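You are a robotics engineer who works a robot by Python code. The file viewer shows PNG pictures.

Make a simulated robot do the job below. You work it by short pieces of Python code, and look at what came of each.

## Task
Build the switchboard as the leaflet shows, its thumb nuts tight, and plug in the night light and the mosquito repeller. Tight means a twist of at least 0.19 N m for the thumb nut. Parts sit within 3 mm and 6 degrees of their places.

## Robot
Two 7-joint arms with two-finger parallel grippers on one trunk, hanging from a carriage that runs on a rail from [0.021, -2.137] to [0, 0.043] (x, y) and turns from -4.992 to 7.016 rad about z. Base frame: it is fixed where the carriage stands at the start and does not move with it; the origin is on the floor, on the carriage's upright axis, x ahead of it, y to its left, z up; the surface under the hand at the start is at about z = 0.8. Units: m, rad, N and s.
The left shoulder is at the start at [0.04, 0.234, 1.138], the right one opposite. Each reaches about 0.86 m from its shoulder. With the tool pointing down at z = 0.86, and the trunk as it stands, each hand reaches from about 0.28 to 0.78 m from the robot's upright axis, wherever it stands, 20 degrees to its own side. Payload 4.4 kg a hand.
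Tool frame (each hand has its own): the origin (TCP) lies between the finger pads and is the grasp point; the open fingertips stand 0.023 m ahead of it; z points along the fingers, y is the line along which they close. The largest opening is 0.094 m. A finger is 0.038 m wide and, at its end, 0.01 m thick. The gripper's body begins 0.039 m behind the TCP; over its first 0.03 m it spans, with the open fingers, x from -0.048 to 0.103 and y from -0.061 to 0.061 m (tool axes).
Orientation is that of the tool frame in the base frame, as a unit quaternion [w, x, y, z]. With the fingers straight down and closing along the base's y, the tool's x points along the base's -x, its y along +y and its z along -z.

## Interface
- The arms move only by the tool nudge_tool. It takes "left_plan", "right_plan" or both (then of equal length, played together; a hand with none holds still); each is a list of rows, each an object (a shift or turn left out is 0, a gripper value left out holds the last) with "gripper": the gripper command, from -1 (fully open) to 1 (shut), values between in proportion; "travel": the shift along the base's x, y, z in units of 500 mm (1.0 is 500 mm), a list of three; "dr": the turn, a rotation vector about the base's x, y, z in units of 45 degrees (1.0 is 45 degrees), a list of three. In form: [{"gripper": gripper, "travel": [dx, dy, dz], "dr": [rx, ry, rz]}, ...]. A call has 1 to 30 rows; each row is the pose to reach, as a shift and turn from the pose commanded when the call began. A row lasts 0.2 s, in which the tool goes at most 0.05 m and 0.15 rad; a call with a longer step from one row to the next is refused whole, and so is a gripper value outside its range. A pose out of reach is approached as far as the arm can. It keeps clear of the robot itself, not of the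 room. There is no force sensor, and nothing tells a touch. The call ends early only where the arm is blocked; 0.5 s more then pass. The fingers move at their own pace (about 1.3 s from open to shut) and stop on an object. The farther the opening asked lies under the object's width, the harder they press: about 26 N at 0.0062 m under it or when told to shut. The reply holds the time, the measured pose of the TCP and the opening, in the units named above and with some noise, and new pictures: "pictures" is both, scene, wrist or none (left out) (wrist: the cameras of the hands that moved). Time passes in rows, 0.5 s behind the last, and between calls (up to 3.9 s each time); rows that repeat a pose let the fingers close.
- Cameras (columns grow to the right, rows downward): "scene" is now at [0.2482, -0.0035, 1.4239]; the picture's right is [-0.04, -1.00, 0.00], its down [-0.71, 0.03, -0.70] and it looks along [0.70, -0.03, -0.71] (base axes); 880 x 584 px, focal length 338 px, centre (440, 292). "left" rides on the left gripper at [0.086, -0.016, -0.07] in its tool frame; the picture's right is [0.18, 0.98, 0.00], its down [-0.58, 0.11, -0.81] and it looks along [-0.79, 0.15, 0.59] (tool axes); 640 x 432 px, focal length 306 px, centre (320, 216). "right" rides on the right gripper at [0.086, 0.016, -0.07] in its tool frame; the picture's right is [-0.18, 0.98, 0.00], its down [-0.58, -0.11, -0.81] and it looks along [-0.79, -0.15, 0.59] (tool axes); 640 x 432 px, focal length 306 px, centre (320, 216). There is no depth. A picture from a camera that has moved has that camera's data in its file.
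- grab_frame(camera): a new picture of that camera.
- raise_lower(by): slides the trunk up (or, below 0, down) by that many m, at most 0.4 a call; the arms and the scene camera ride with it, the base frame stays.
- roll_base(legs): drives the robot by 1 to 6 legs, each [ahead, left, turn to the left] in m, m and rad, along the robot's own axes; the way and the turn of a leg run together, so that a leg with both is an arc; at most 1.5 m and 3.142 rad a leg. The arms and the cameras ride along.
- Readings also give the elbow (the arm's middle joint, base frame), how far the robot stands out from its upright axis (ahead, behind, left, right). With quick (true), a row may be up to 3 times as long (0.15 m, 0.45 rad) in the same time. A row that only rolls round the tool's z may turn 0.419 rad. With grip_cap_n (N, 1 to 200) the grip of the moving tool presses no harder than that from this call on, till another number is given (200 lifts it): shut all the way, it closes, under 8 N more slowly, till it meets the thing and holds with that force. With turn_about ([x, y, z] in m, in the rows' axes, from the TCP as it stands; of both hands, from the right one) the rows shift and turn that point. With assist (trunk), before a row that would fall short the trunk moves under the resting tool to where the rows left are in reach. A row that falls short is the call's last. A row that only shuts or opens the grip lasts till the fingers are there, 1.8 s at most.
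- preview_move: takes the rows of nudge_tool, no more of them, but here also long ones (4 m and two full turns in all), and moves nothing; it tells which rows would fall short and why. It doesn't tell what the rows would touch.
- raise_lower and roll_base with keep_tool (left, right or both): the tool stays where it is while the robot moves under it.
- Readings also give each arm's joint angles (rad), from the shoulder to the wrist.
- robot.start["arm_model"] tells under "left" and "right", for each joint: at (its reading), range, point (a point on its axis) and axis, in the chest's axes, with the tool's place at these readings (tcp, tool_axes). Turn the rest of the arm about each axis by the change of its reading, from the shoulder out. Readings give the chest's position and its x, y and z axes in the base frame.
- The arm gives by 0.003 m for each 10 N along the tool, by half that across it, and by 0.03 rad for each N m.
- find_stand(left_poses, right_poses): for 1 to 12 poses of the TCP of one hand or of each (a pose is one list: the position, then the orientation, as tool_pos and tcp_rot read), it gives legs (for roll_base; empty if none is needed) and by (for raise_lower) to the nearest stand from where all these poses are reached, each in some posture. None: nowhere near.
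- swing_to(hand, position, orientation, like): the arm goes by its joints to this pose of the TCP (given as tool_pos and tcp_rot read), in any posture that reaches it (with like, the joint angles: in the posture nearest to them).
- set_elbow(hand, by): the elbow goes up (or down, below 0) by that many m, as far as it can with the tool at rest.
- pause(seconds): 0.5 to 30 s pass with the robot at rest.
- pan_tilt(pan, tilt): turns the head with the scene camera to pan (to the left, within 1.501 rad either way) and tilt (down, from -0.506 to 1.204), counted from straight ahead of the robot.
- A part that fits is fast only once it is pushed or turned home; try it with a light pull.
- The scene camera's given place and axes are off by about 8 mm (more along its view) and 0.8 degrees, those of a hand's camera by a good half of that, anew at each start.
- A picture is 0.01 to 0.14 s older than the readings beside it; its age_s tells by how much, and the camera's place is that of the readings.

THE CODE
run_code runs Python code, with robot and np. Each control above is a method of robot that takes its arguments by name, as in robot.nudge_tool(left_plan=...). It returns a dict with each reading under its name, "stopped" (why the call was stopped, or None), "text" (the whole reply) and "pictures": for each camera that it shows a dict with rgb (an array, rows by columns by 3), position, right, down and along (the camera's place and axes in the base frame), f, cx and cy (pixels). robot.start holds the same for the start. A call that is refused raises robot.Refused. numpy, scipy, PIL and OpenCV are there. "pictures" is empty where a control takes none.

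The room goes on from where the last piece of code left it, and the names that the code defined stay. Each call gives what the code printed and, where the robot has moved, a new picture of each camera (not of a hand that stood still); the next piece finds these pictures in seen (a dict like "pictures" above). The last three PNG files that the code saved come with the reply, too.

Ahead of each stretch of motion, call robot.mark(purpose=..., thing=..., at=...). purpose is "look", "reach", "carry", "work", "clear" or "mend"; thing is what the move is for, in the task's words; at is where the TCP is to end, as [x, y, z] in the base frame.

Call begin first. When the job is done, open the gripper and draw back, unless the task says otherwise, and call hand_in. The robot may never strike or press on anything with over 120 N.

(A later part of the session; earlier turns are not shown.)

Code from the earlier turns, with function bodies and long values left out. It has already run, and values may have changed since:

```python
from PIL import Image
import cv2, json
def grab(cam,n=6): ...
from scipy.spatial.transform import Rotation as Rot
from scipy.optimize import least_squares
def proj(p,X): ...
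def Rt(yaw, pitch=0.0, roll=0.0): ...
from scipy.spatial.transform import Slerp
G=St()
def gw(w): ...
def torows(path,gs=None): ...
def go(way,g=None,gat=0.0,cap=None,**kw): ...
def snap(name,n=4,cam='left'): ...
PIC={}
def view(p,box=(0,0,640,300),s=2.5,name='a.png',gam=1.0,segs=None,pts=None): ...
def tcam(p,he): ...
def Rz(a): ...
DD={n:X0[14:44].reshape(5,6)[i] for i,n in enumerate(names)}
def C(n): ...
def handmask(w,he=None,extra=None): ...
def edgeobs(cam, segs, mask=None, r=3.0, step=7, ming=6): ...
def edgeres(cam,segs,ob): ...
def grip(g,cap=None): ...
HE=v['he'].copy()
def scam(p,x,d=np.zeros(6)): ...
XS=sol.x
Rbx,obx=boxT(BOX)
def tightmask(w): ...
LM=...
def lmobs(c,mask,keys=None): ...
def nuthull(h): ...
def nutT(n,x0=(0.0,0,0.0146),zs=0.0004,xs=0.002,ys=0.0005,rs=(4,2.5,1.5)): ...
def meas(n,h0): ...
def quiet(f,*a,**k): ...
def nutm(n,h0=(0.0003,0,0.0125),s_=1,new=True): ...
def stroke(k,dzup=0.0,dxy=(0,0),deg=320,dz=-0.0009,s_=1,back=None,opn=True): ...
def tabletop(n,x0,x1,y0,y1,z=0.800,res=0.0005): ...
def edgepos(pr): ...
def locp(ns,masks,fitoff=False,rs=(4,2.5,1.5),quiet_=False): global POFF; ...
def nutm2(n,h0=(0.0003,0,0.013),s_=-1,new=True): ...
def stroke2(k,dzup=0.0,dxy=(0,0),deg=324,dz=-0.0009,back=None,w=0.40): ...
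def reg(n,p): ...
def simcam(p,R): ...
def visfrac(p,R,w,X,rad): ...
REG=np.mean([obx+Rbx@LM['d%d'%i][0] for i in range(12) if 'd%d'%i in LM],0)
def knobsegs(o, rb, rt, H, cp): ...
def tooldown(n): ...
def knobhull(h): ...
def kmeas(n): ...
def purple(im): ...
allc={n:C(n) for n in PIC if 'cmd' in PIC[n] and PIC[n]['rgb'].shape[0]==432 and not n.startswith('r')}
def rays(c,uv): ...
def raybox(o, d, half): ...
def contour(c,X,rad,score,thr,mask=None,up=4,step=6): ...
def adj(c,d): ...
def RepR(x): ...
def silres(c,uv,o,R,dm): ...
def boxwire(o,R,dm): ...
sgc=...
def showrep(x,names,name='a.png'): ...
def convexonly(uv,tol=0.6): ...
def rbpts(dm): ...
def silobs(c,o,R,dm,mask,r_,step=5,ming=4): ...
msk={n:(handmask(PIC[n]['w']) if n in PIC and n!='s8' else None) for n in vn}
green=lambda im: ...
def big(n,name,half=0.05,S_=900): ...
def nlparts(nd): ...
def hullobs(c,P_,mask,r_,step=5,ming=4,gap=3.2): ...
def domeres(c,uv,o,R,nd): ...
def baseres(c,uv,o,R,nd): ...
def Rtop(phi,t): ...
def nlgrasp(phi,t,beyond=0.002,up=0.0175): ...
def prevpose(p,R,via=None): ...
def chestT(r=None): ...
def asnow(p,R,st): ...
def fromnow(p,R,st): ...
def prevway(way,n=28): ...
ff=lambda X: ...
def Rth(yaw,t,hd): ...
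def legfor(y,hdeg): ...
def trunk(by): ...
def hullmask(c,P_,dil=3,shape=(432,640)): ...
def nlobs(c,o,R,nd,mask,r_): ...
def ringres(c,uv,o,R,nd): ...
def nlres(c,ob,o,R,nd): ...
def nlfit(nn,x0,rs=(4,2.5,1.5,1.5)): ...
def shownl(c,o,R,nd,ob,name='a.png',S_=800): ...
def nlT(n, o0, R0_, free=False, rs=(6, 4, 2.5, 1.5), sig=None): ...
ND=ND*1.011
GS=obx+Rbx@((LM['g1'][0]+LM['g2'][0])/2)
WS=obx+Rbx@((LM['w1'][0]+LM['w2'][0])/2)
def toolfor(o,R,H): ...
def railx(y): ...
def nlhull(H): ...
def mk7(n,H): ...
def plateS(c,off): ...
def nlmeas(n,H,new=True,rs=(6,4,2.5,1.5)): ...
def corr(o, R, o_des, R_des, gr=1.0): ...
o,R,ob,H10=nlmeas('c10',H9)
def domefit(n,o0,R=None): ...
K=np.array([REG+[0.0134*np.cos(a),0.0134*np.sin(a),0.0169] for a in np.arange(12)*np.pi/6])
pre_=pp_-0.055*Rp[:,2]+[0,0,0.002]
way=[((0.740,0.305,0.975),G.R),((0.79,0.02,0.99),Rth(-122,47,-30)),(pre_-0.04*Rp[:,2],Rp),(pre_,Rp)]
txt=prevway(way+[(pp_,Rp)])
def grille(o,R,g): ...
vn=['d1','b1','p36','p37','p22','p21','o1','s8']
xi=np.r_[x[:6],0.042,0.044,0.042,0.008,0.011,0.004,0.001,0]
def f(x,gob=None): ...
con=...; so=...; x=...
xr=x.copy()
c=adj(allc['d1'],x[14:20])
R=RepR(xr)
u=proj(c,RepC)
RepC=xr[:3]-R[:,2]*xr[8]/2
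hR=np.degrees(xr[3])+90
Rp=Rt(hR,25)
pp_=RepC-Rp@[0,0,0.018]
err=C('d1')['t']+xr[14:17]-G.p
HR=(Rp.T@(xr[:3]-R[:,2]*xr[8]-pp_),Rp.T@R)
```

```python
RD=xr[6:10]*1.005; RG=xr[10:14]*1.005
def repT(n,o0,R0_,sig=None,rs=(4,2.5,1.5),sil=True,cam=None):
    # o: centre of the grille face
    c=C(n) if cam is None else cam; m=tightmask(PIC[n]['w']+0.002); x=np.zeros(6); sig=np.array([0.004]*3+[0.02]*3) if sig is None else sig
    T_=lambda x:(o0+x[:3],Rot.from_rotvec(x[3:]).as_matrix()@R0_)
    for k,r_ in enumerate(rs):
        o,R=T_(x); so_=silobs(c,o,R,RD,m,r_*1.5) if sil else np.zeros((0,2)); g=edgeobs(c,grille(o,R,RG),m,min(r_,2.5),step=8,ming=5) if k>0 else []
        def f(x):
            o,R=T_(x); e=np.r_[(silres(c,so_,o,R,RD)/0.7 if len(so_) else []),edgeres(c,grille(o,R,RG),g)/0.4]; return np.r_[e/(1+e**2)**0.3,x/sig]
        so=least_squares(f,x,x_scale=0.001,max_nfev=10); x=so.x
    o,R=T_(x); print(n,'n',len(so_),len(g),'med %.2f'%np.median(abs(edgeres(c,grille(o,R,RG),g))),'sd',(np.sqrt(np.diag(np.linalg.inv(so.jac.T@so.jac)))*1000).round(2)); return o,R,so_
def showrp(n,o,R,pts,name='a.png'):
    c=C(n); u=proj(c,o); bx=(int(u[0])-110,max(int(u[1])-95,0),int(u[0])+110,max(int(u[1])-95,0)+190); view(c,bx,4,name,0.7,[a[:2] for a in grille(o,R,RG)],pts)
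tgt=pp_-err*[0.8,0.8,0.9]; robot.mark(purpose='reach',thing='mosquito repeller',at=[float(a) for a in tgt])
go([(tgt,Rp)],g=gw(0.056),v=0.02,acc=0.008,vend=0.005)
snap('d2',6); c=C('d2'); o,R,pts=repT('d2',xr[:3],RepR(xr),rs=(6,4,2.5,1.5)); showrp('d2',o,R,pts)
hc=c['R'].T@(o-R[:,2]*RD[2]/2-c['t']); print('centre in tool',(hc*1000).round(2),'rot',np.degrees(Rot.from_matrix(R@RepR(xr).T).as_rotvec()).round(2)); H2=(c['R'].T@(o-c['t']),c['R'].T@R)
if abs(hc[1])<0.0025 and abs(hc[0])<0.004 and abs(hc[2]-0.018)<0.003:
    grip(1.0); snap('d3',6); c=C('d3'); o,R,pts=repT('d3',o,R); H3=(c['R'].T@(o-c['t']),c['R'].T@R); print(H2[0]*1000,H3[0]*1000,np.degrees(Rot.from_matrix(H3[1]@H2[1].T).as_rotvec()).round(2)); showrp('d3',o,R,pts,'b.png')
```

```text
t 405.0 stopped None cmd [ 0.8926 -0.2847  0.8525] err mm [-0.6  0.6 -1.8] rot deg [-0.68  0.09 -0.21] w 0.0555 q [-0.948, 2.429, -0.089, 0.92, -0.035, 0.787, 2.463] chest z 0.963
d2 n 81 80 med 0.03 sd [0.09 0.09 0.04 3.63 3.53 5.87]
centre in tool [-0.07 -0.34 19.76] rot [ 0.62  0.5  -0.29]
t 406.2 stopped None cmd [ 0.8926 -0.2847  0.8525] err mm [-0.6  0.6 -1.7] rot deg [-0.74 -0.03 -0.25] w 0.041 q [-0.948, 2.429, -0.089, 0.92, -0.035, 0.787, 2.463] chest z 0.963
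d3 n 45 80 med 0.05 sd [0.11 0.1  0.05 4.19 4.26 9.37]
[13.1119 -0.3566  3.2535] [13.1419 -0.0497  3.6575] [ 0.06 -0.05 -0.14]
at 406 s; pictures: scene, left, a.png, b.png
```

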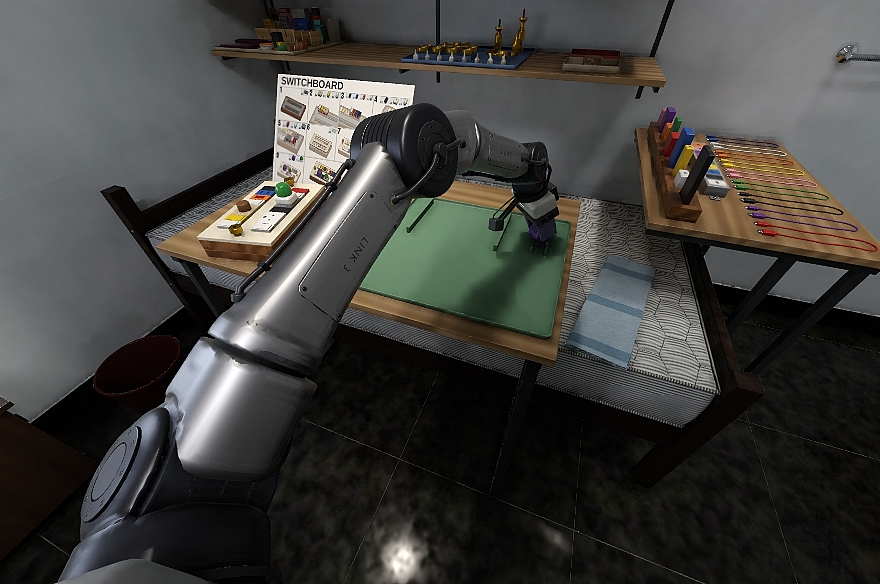

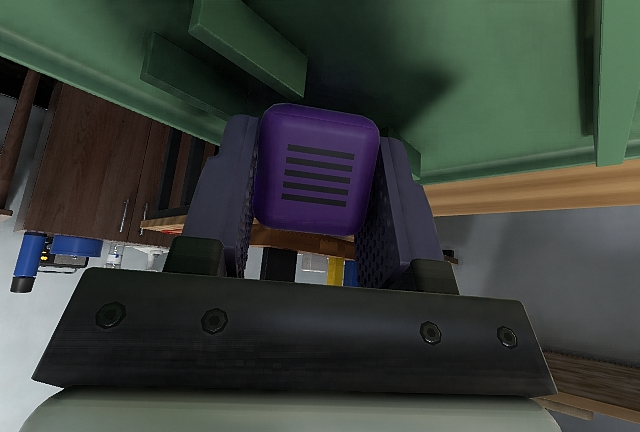

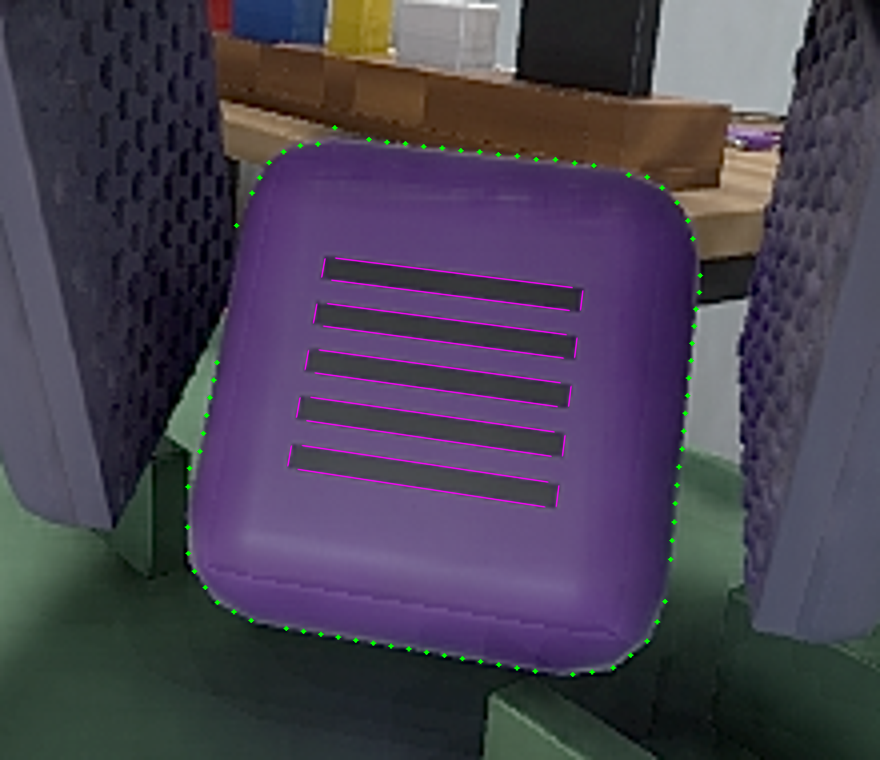

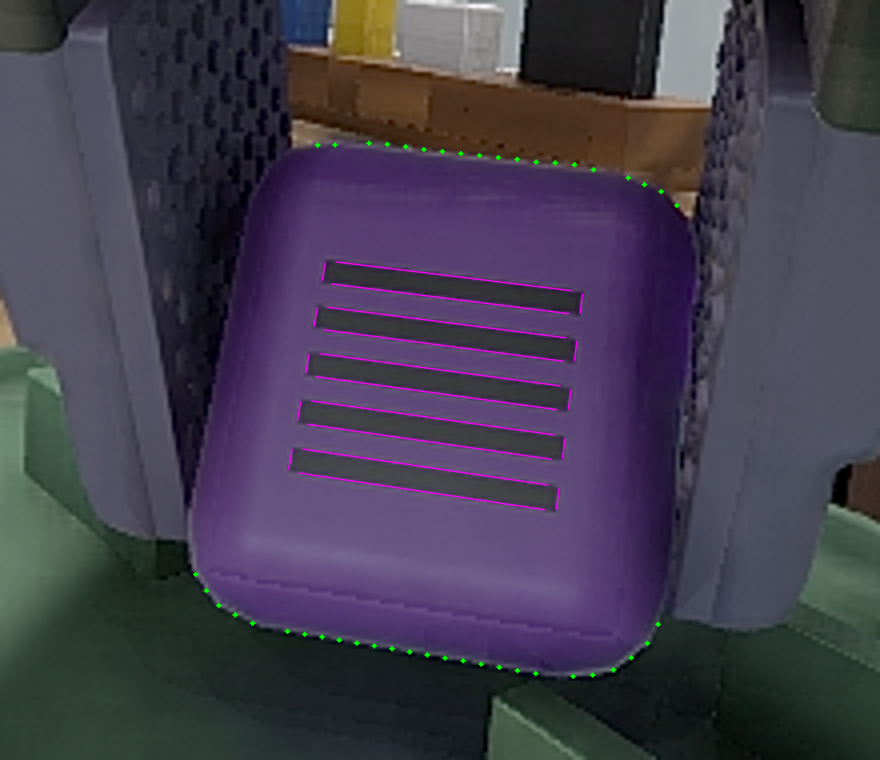

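```python
Hr=(H3[0],Rot.from_matrix(np.array([H2[1],H3[1],C('d2')['R'].T@RepR(xr)])).mean().as_matrix()); RW_=Rbx@Rz(np.pi)
pW,RW=toolfor(WS+[0,0,RD[2]+0.045],RW_,Hr); pW=pW+[0.0005,-0.001,0.002]
Rmid=Slerp([0,1],Rot.from_matrix(np.array([G.R,RW])))([0.1,0.9]).as_matrix()
way=[(G.p+[-0.004,0.004,0.075],Rmid[0]),(pW+[0.008,-0.05,0.035],Rmid[1]),(pW,RW)]
txt=prevway(way+[(pW-[0,0,0.052],RW)]); print(pW,txt)
if 'every row' in txt:
    robot.mark(purpose='carry',thing='mosquito repeller',at=[float(a) for a in pW-[0,0,0.045]])
    go(way,v=0.04,w=0.12,acc=0.012,vend=0.008,rad=0.04); print('elbow',G.last['left_elbow'])
    snap('d4',8); Image.fromarray(grab('scene',8)['rgb'][130:260,190:350]).resize((1120,910),Image.BICUBIC).save('b.png')
```

```text
[0.6838 0.2757 0.9452] every row is in reach
t 410.9 stopped None cmd [0.6838 0.2757 0.9452] err mm [ 0.4  1.8 -3.2] rot deg [-0.75  0.09  0.16] w 0.041 q [0.058, 2.361, -1.243, 1.384, -1.079, 1.143, 1.876] chest z 0.9625
elbow [0.4242, 0.0906, 1.2073]
at 411 s; pictures: scene, left, b.png
```

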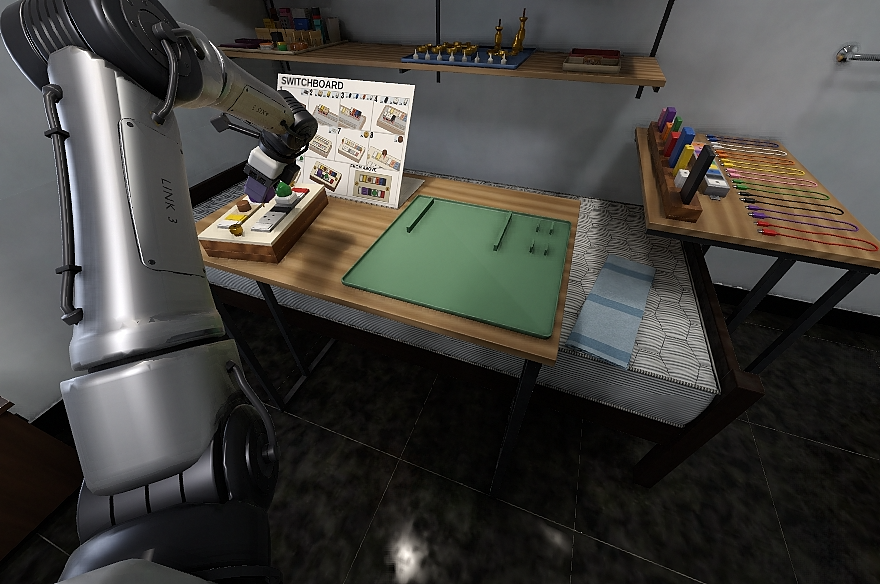

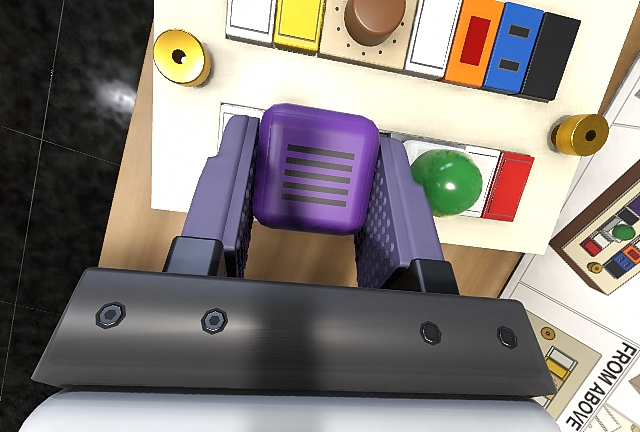

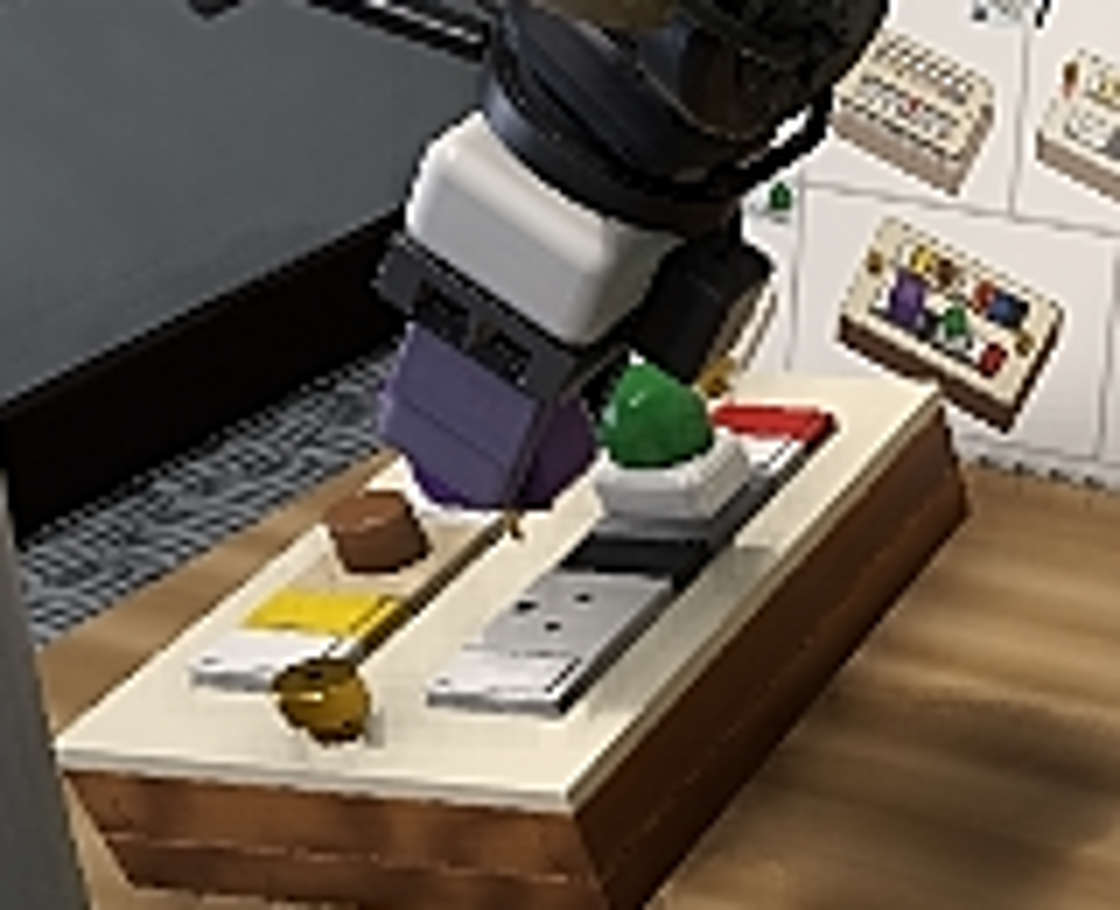

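```python
LM['nut1']=(np.array([-0.118,0,0.0073+0.0204]),0.0032,0.4)
def mkr(n,H):
    tc=tcam(PIC[n],HE); m=tightmask(PIC[n]['w']+0.002)|hullmask(tc,H[0]+rbpts(RD)[::5]@H[1].T,7); c=C(n); b,d=nlparts(ND)
    for P_ in(GS+d[::4]@Rbx.T,GS+b[::6]@Rbx.T,[REG+[0.0142*np.cos(a),0.0142*np.sin(a),z] for a in np.arange(16)*np.pi/8 for z in(0,0.017)]): m|=hullmask(c,np.array(P_),3)
    return m
def rpmeas(n,H,new=True):
    if new: snap(n,8)
    DD.pop(n,None); locp([n],[mkr(n,H)],rs=(6,4,2.5,1.5)); c=C(n)
    o,R,pts=repT(n,c['t']+c['R']@H[0],c['R']@H[1],sig=np.array([0.003]*3+[0.01]*3)); Hn=(c['R'].T@(o-c['t']),c['R'].T@R)
    b=o-R[:,2]*RD[2]; tip=b-R[:,2]*0.013
    print('in hand',(Hn[0]*1000).round(2),np.degrees(Rot.from_matrix(Hn[1]@Hr[1].T).as_rotvec()).round(2),'| top',(Rbx.T@(o-WS)*1000).round(2),'underside',(Rbx.T@(b-WS)*1000).round(2),'tips',(Rbx.T@(tip-WS)*1000).round(2),'rot',np.degrees(Rot.from_matrix(Rbx.T@R@Rz(np.pi)).as_rotvec()).round(2))
    return o,R,pts,Hn
o,R,pts,H4=rpmeas('d4',Hr,False); showrp('d4',o,R,pts); c=C('d4')
for k,Xw,u,s_,Xm in lmobs(c,mkr('d4',Hr)): print(k,(Rbx.T@(Xm-Xw)*1000).round(2)[:2],end=' ')
ps=grab('scene',10); cs=scam(ps,XS)
bx=(235,180,295,225); S_=18; im=np.array(Image.fromarray(cs['rgb']).crop(bx).resize(((bx[2]-bx[0])*S_,(bx[3]-bx[1])*S_),Image.BICUBIC))
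for X in [obx+Rbx@LM[k][0] for k in('w1','w2','we')]+[o-R[:,2]*(RD[2]+z)+s*0.00955*R[:,0] for s in(-1,1) for z in(0.013,)]:
    cv2.circle(im,tuple(((proj(cs,X)-bx[:2])*S_).astype(int)),5,(255,0,0),-1)
Image.fromarray(im).save('b.png')
```

```text
d4 d [-0.67  0.14 -1.06 -2.47  3.81  3.78] sd [0.19 0.16 0.2 ] edges 56 med 0.19 lm 8 0.96 tcp-cmd [-0.53  2.19 -3.8 ]
d4 n 45 80 med 0.13 sd [0.05 0.03 0.17 4.72 7.49 2.92]
in hand [12.81  0.    3.98] [ 0.    0.39 -0.1 ] | top [ 0.23  1.16 84.85] underside [-0.08  1.02 42.61] tips [-0.17  0.98 29.61] rot [-0.19  0.42  0.49]
d6 [ 0.02 -0.08] d7 [-0.06  0.03] d8 [-0.06  0.01] d9 [-0.18  0.02] d10 [-0.16 -0.02] d11 [-0.24 -0.06] nut0 [-0.43 -0.53] nut1 [-0.41  0.04]
at 411 s; pictures: a.png, b.png
```

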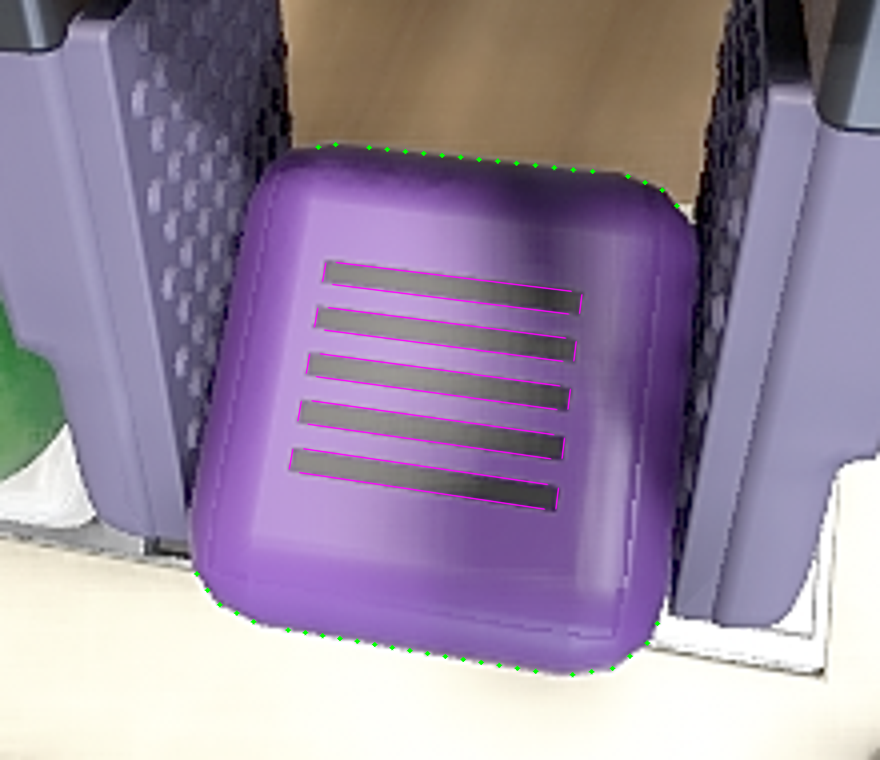

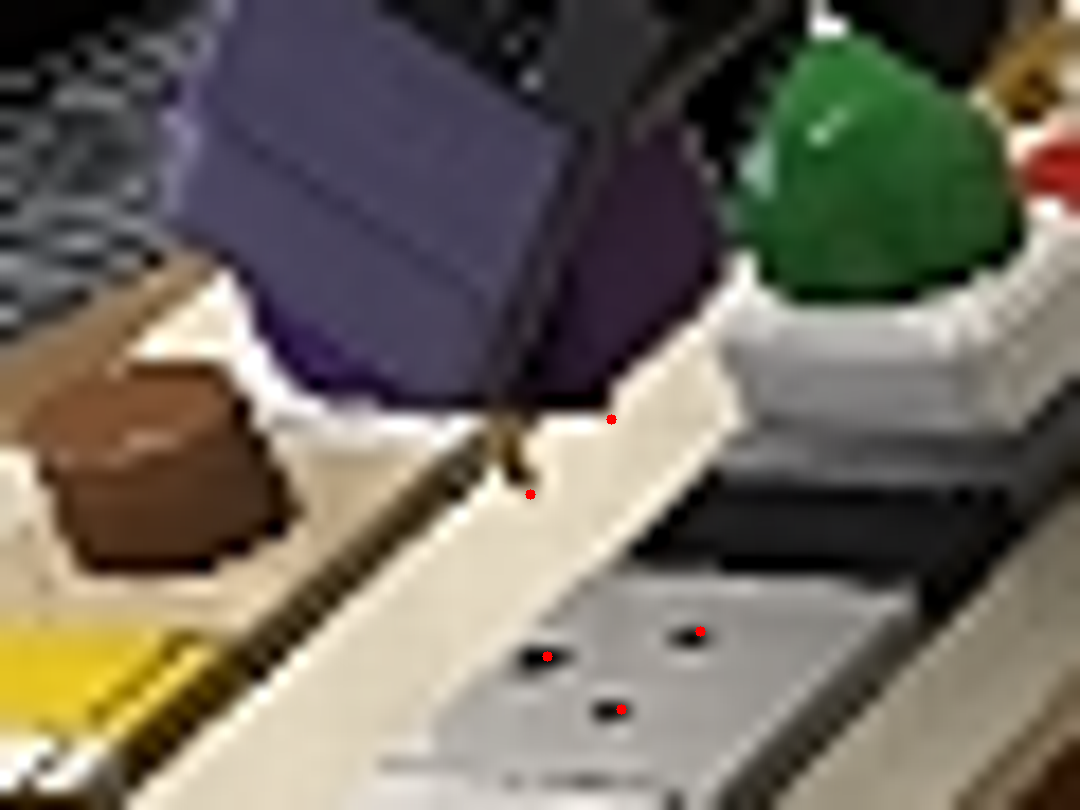

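```python
Hm=(H4[0],Rot.from_matrix(np.array([Hr[1],H4[1]])).mean().as_matrix()); c=C('d4'); R=c['R']@Hm[1]; tip=c['t']+c['R']@Hm[0]-R[:,2]*(RD[2]+0.013)
p_,R_=corr(tip,R,WS+[0,0,0.0035],RW_,0.8); print(p_-G.p,np.degrees(Rot.from_matrix(R_@G.R.T).as_rotvec()).round(2))
robot.mark(purpose='carry',thing='mosquito repeller',at=[float(a) for a in p_])
go([(p_+[0,0,0.012],R_),(p_,R_)],v=0.012,acc=0.005,vend=0.003,rad=0.008)
o,R,pts,H5=rpmeas('d5',Hm)
```

```text
[ 0.     -0.0011 -0.0262] [ 0.38 -0.29 -0.36]
t 412.4 stopped None cmd [0.6838 0.2746 0.919 ] err mm [-0.5  0.5 -2.3] rot deg [-0.59  0.18  0.27] w 0.041 q [0.035, 2.335, -1.25, 1.417, -1.103, 1.089, 1.934] chest z 0.9625
d5 d [ 0.61  0.34 -1.34 -0.77  2.68  2.96] sd [0.13 0.14 0.15] edges 59 med 0.10 lm 6 0.65 tcp-cmd [-0.11  1.17 -3.66]
d5 n 45 80 med 0.12 sd [0.05 0.02 0.16 4.35 7.4  2.88]
in hand [12.83  0.01  3.96] [-0.06  0.32 -0.17] | top [ 0.23 -1.05 58.94] underside [ 0.3  -0.89 16.7 ] tips [ 0.32 -0.84  3.7 ] rot [ 0.22 -0.1   0.16]
at 412 s; pictures: scene, left
```

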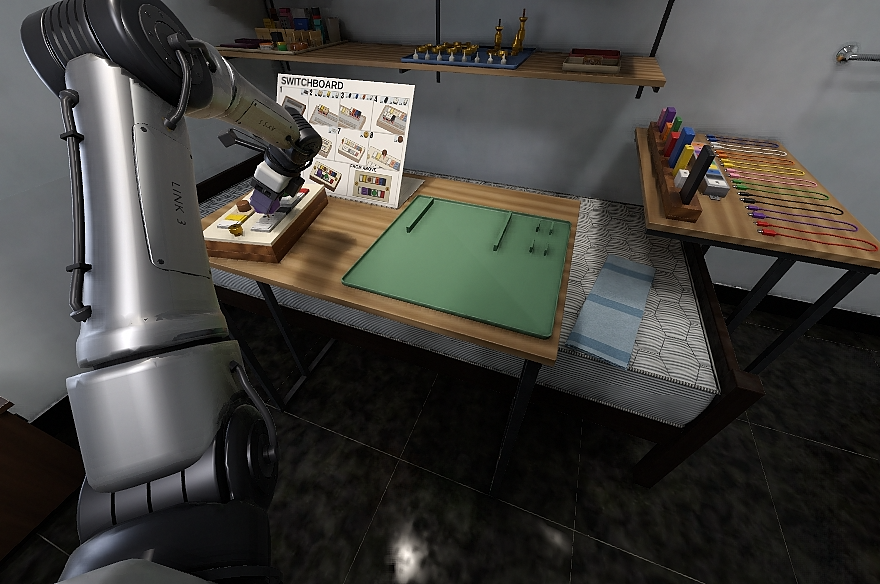

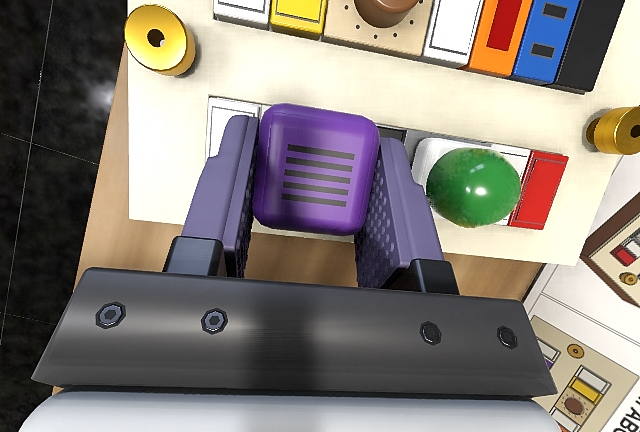

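```python
d=Rbx@np.array([-0.0002,0.0006,0]); tgt=G.p+d+[0,0,-0.0075]
robot.mark(purpose='carry',thing='mosquito repeller',at=[float(a) for a in tgt])
go([(G.p+d+[0,0,-0.002],G.R),(tgt,G.R)],v=0.003,acc=0.002,vend=0.002,rad=0.001)
o,R,pts,H6r=rpmeas('d6',H5)
```

```text
t 413.4 stopped None cmd [0.6835 0.2751 0.9115] err mm [ 0.1  1.  -2.4] rot deg [-0.59  0.18  0.27] w 0.041 q [0.033, 2.328, -1.253, 1.422, -1.107, 1.079, 1.943] chest z 0.9625
d6 d [-0.22  0.2  -0.01 -0.35  2.79  3.54] sd [0.13 0.13 0.14] edges 60 med 0.11 lm 5 0.64 tcp-cmd [-0.08  1.3  -2.08]
d6 n 45 80 med 0.13 sd [0.05 0.02 0.17 4.43 7.5  2.91]
in hand [12.82  0.01  3.97] [-0.08  0.36 -0.21] | top [ 0.08 -0.32 53.  ] underside [ 0.19 -0.14 10.76] tips [ 0.22 -0.09 -2.24] rot [ 0.24 -0.15  0.16]
at 413 s; pictures: scene, left
```

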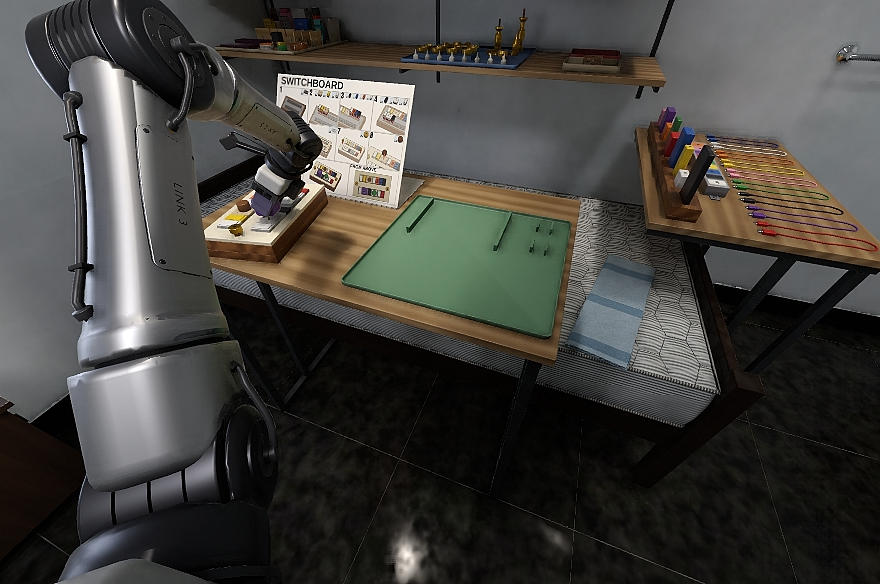

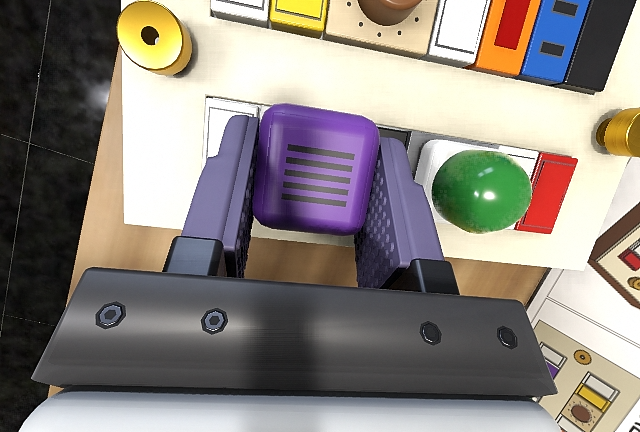

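```python
tgt=G.p+Rbx@np.array([-0.0001,0.0,0])+[0,0,-0.0025]
go([(tgt,G.R)],v=0.002,acc=0.0015)
o,R,pts,H7r=rpmeas('d7',H6r)
```

```text
t 414.2 stopped None cmd [0.6834 0.2751 0.909 ] err mm [-0.1  1.5 -2.4] rot deg [-0.59  0.18  0.27] w 0.041 q [0.031, 2.323, -1.257, 1.424, -1.108, 1.072, 1.948] chest z 0.9625
d7 d [-0.45  0.46 -0.97 -0.6   2.89  3.91] sd [0.12 0.13 0.14] edges 61 med 0.14 lm 5 0.65 tcp-cmd [-0.37  2.01 -3.04]
d7 n 45 80 med 0.12 sd [0.05 0.03 0.17 4.51 7.58 2.92]
in hand [12.81  0.01  3.97] [-0.14  0.37 -0.28] | top [-0.15  0.43 49.54] underside [0.06 0.64 7.3 ] tips [ 0.12  0.71 -5.7 ] rot [ 0.29 -0.27  0.18]
at 414 s; pictures: scene, left
```

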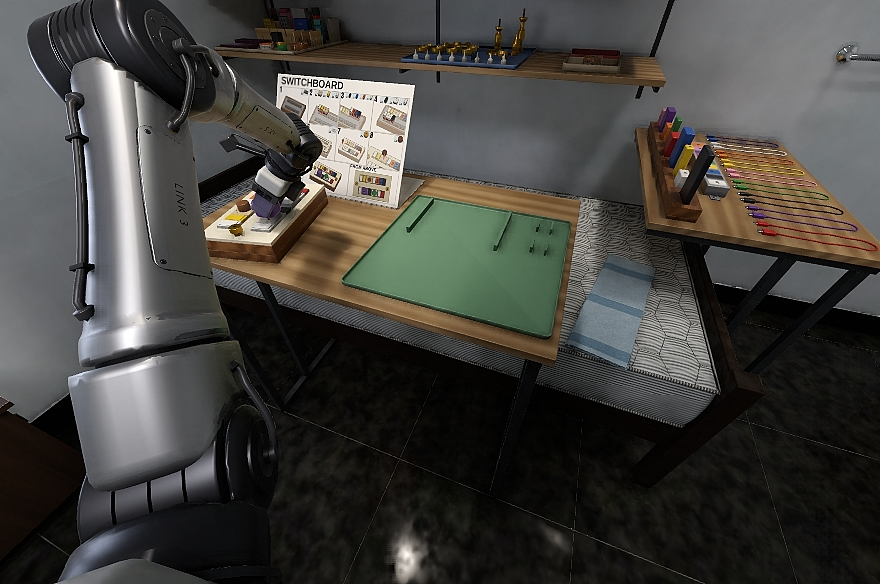

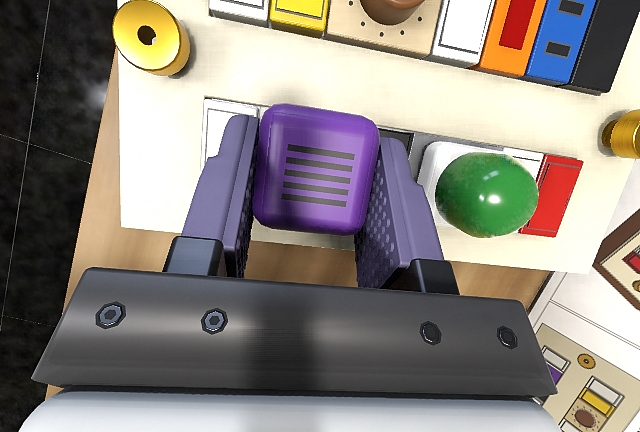

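```python
tgt=G.p+Rbx@np.array([0.0,-0.0003,0])+[0,0,-0.0128]
robot.mark(purpose='work',thing='mosquito repeller',at=[float(a) for a in tgt+[0,0,0.005]])
go([(tgt,G.R)],v=0.004,acc=0.003,vend=0.0015)
o,R,pts,H8r=rpmeas('d8',H7r)
Image.fromarray(grab('scene',8)['rgb'][150:260,200:340]).resize((1120,880),Image.BICUBIC).save('b.png')
```

```text
t 415.4 stopped None cmd [0.6835 0.2748 0.8962] err mm [-1.1  1.9  2.6] rot deg [-0.1   0.39  0.32] w 0.041 q [0.016, 2.314, -1.253, 1.433, -1.119, 1.061, 1.969] chest z 0.9619
d8 d [ 0.81  0.06 -0.68 -0.24  4.78  2.76] sd [0.12 0.11 0.13] edges 54 med 0.16 lm 5 0.37 tcp-cmd [-0.24  1.9   2.05]
d8 n 45 80 med 0.12 sd [0.05 0.02 0.17 4.64 7.58 2.9 ]
in hand [12.78 -0.    4.  ] [-0.19  0.33 -0.33] | top [-0.04 -0.06 41.9 ] underside [ 0.06  0.47 -0.34] tips [  0.09   0.63 -13.34] rot [ 0.72 -0.14  0.21]
at 415 s; pictures: scene, left, b.png
```

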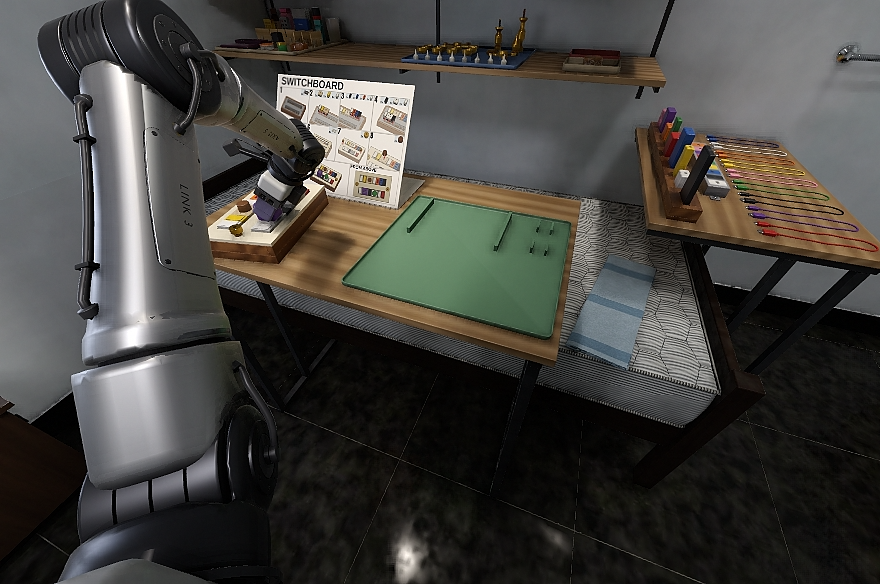

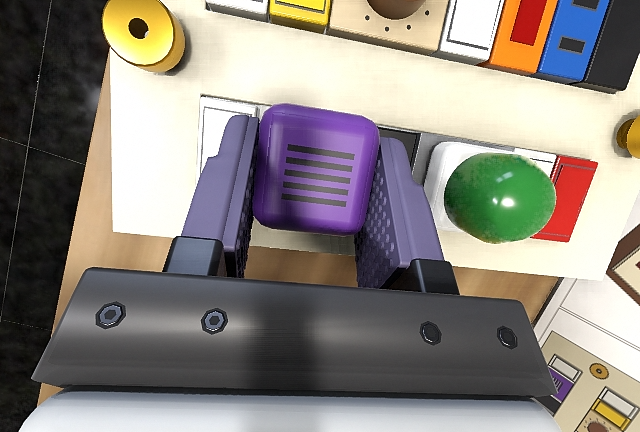

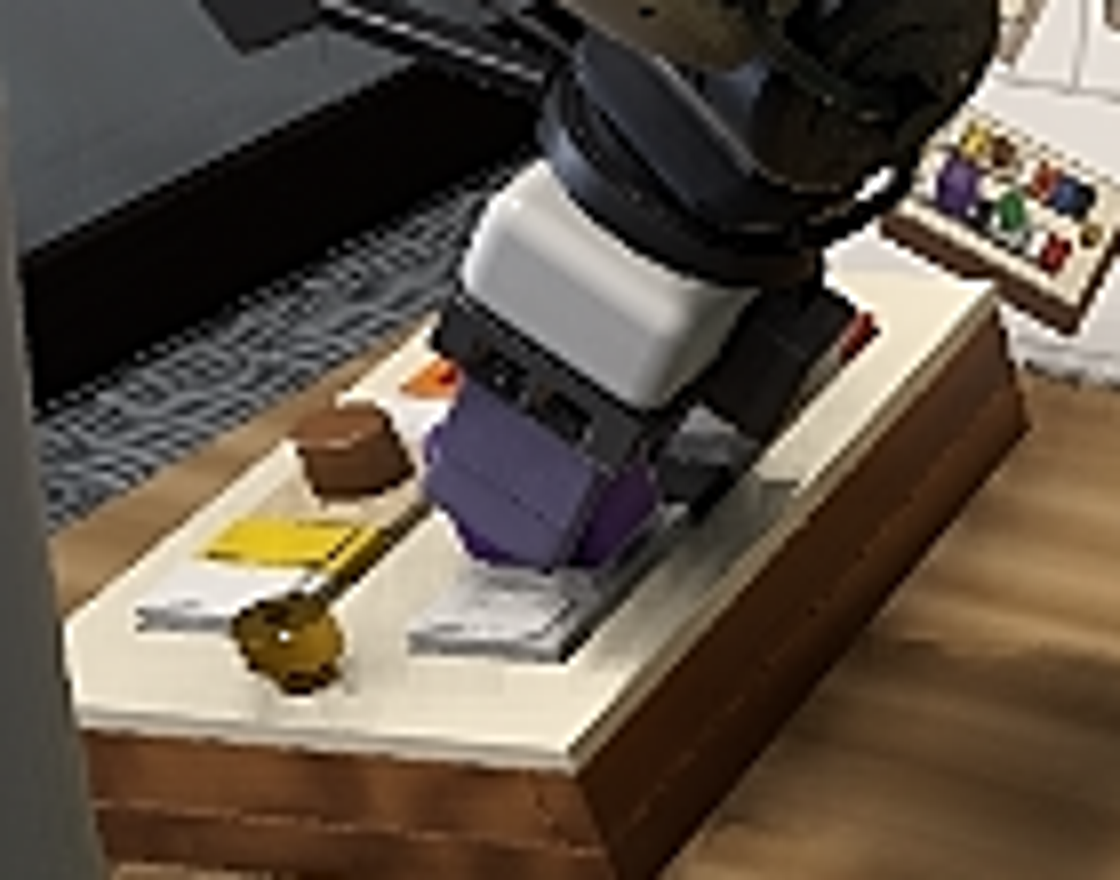

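```python
go([(G.p+[0,0,0.0068],G.R)],v=0.003,acc=0.002)
o,R,pts,H9r=rpmeas('d9',H8r)
for n in('d5','d7','d8','d9'): on=domefit(n,GS+[0,0,-0.0005])
c=C('d9'); o2,R2,ob=nlT('d9',GS+[0,0,-0.0005],Rbx,sig=np.array([0.0003,0.0003,0.004,0.003,0.003,0.02])); print(Rbx.T@(o2-GS)*1000,np.degrees(Rot.from_matrix(Rbx.T@R2).as_rotvec())); shownl(c,o2,R2,ND,ob)
```

```text
t 416.2 stopped None cmd [0.6835 0.2748 0.903 ] err mm [-1.1  2.  -4.2] rot deg [-0.09  0.51  0.46] w 0.041 q [0.016, 2.314, -1.253, 1.429, -1.117, 1.063, 1.965] chest z 0.9609
d9 d [ 0.85 -0.03 -0.63 -0.09  3.82  1.53] sd [0.11 0.11 0.13] edges 54 med 0.19 lm 5 0.26 tcp-cmd [-0.2   1.91 -4.7 ]
d9 n 45 80 med 0.13 sd [0.05 0.02 0.17 4.69 7.62 2.91]
in hand [12.8   0.02  3.99] [-0.2   0.31 -0.34] | top [ 0.02 -0.05 41.96] underside [ 0.13  0.46 -0.28] tips [  0.17   0.62 -13.27] rot [ 0.69 -0.15  0.2 ]
d5 underside rel. socket [ 0.66 -0.38 -0.61] dome centre in tool [-4.88 75.74 26.3 ] tcp z 0.91533 tilt [-0.48  0.31  0.43]
d7 underside rel. socket [ 0.14 -0.28  0.52] dome centre in tool [ 0.6  75.53 17.3 ] tcp z 0.90595 tilt [-0.46  0.28  0.42]
d8 underside rel. socket [ 0.14 -0.19  0.57] dome centre in tool [ 5.91 75.44 11.41] tcp z 0.89825 tilt [-0.05  0.58  0.45]
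d9 underside rel. socket [ 0.24 -0.2   0.5 ] dome centre in tool [ 5.86 75.5  11.5 ] tcp z 0.89829 tilt [-0.06  0.58  0.43]
d9 n [23, 37, 17] med 0.18 sd [0.12 0.07 0.17 2.55 2.77 6.49]
[ 0.3094 -0.3065  0.3937] [-0.1093  0.0021 -0.2214]
at 416 s; pictures: scene, a.png
```

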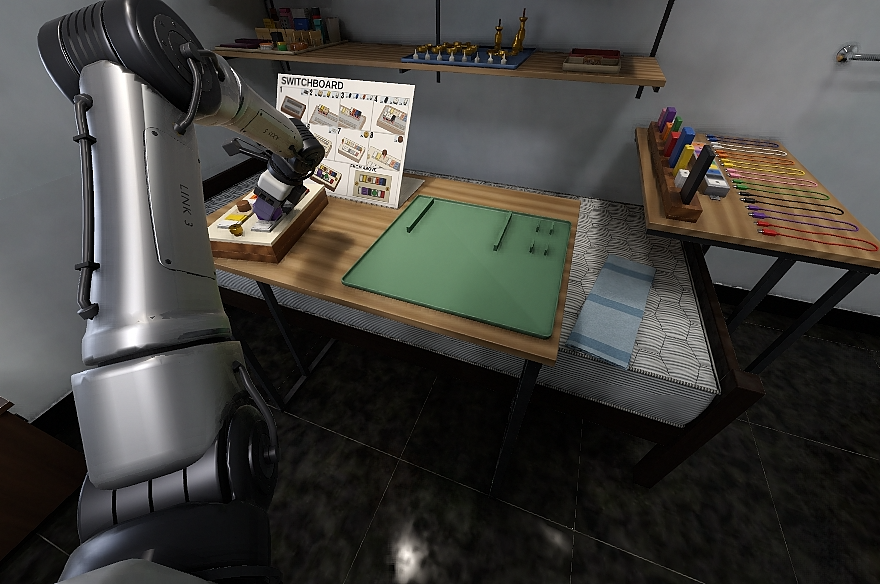

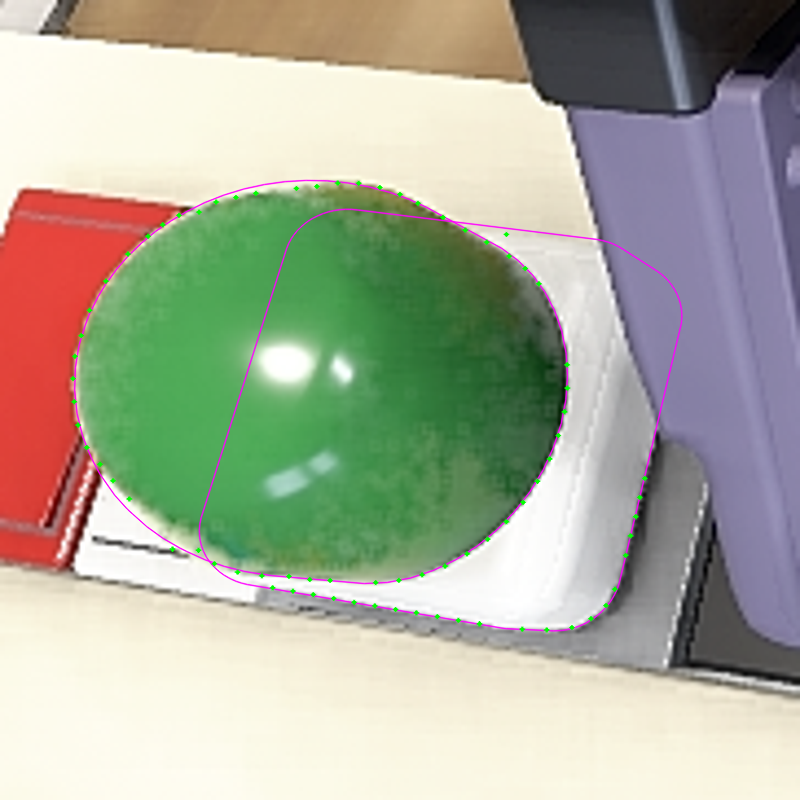

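```python
robot.mark(purpose='clear',thing='mosquito repeller',at=[0.692,0.235,1.03])
grip(gw(0.054))
way=[(G.p+[0.003,-0.014,0.06],G.R),((0.692,0.235,1.03),G.R)]
txt=prevway(way); print(txt)
if 'every row' in txt:
    go(way,g=-1.0,gat=1.0,v=0.03,acc=0.01)
    snap('e1',8); c=C('e1'); im=Image.fromarray(c['rgb'][:300]).resize((1440,675),Image.BICUBIC); im.save('a.png')
    ps=grab('scene',10); Image.fromarray(ps['rgb'][140:270,185:345]).resize((1120,910),Image.BICUBIC).save('b.png')
    print(G.last['left_width'],G.last['right_width'])
```

```text
t 417.0 stopped None cmd [0.6835 0.2748 0.903 ] err mm [ 0.   1.3 -2.9] rot deg [-0.41  0.17  0.34] w 0.054 q [0.021, 2.316, -1.253, 1.428, -1.114, 1.063, 1.962] chest z 0.9612
every row is in reach
t 418.9 stopped None cmd [0.692 0.235 1.03 ] err mm [-0.7  0.8 -2.1] rot deg [-0.52  0.21  0.44] w 0.094 q [0.024, 2.478, -1.124, 1.34, -1.019, 1.302, 1.806] chest z 0.9609
0.094 0.0939
at 419 s; pictures: scene, left, a.png, b.png
```

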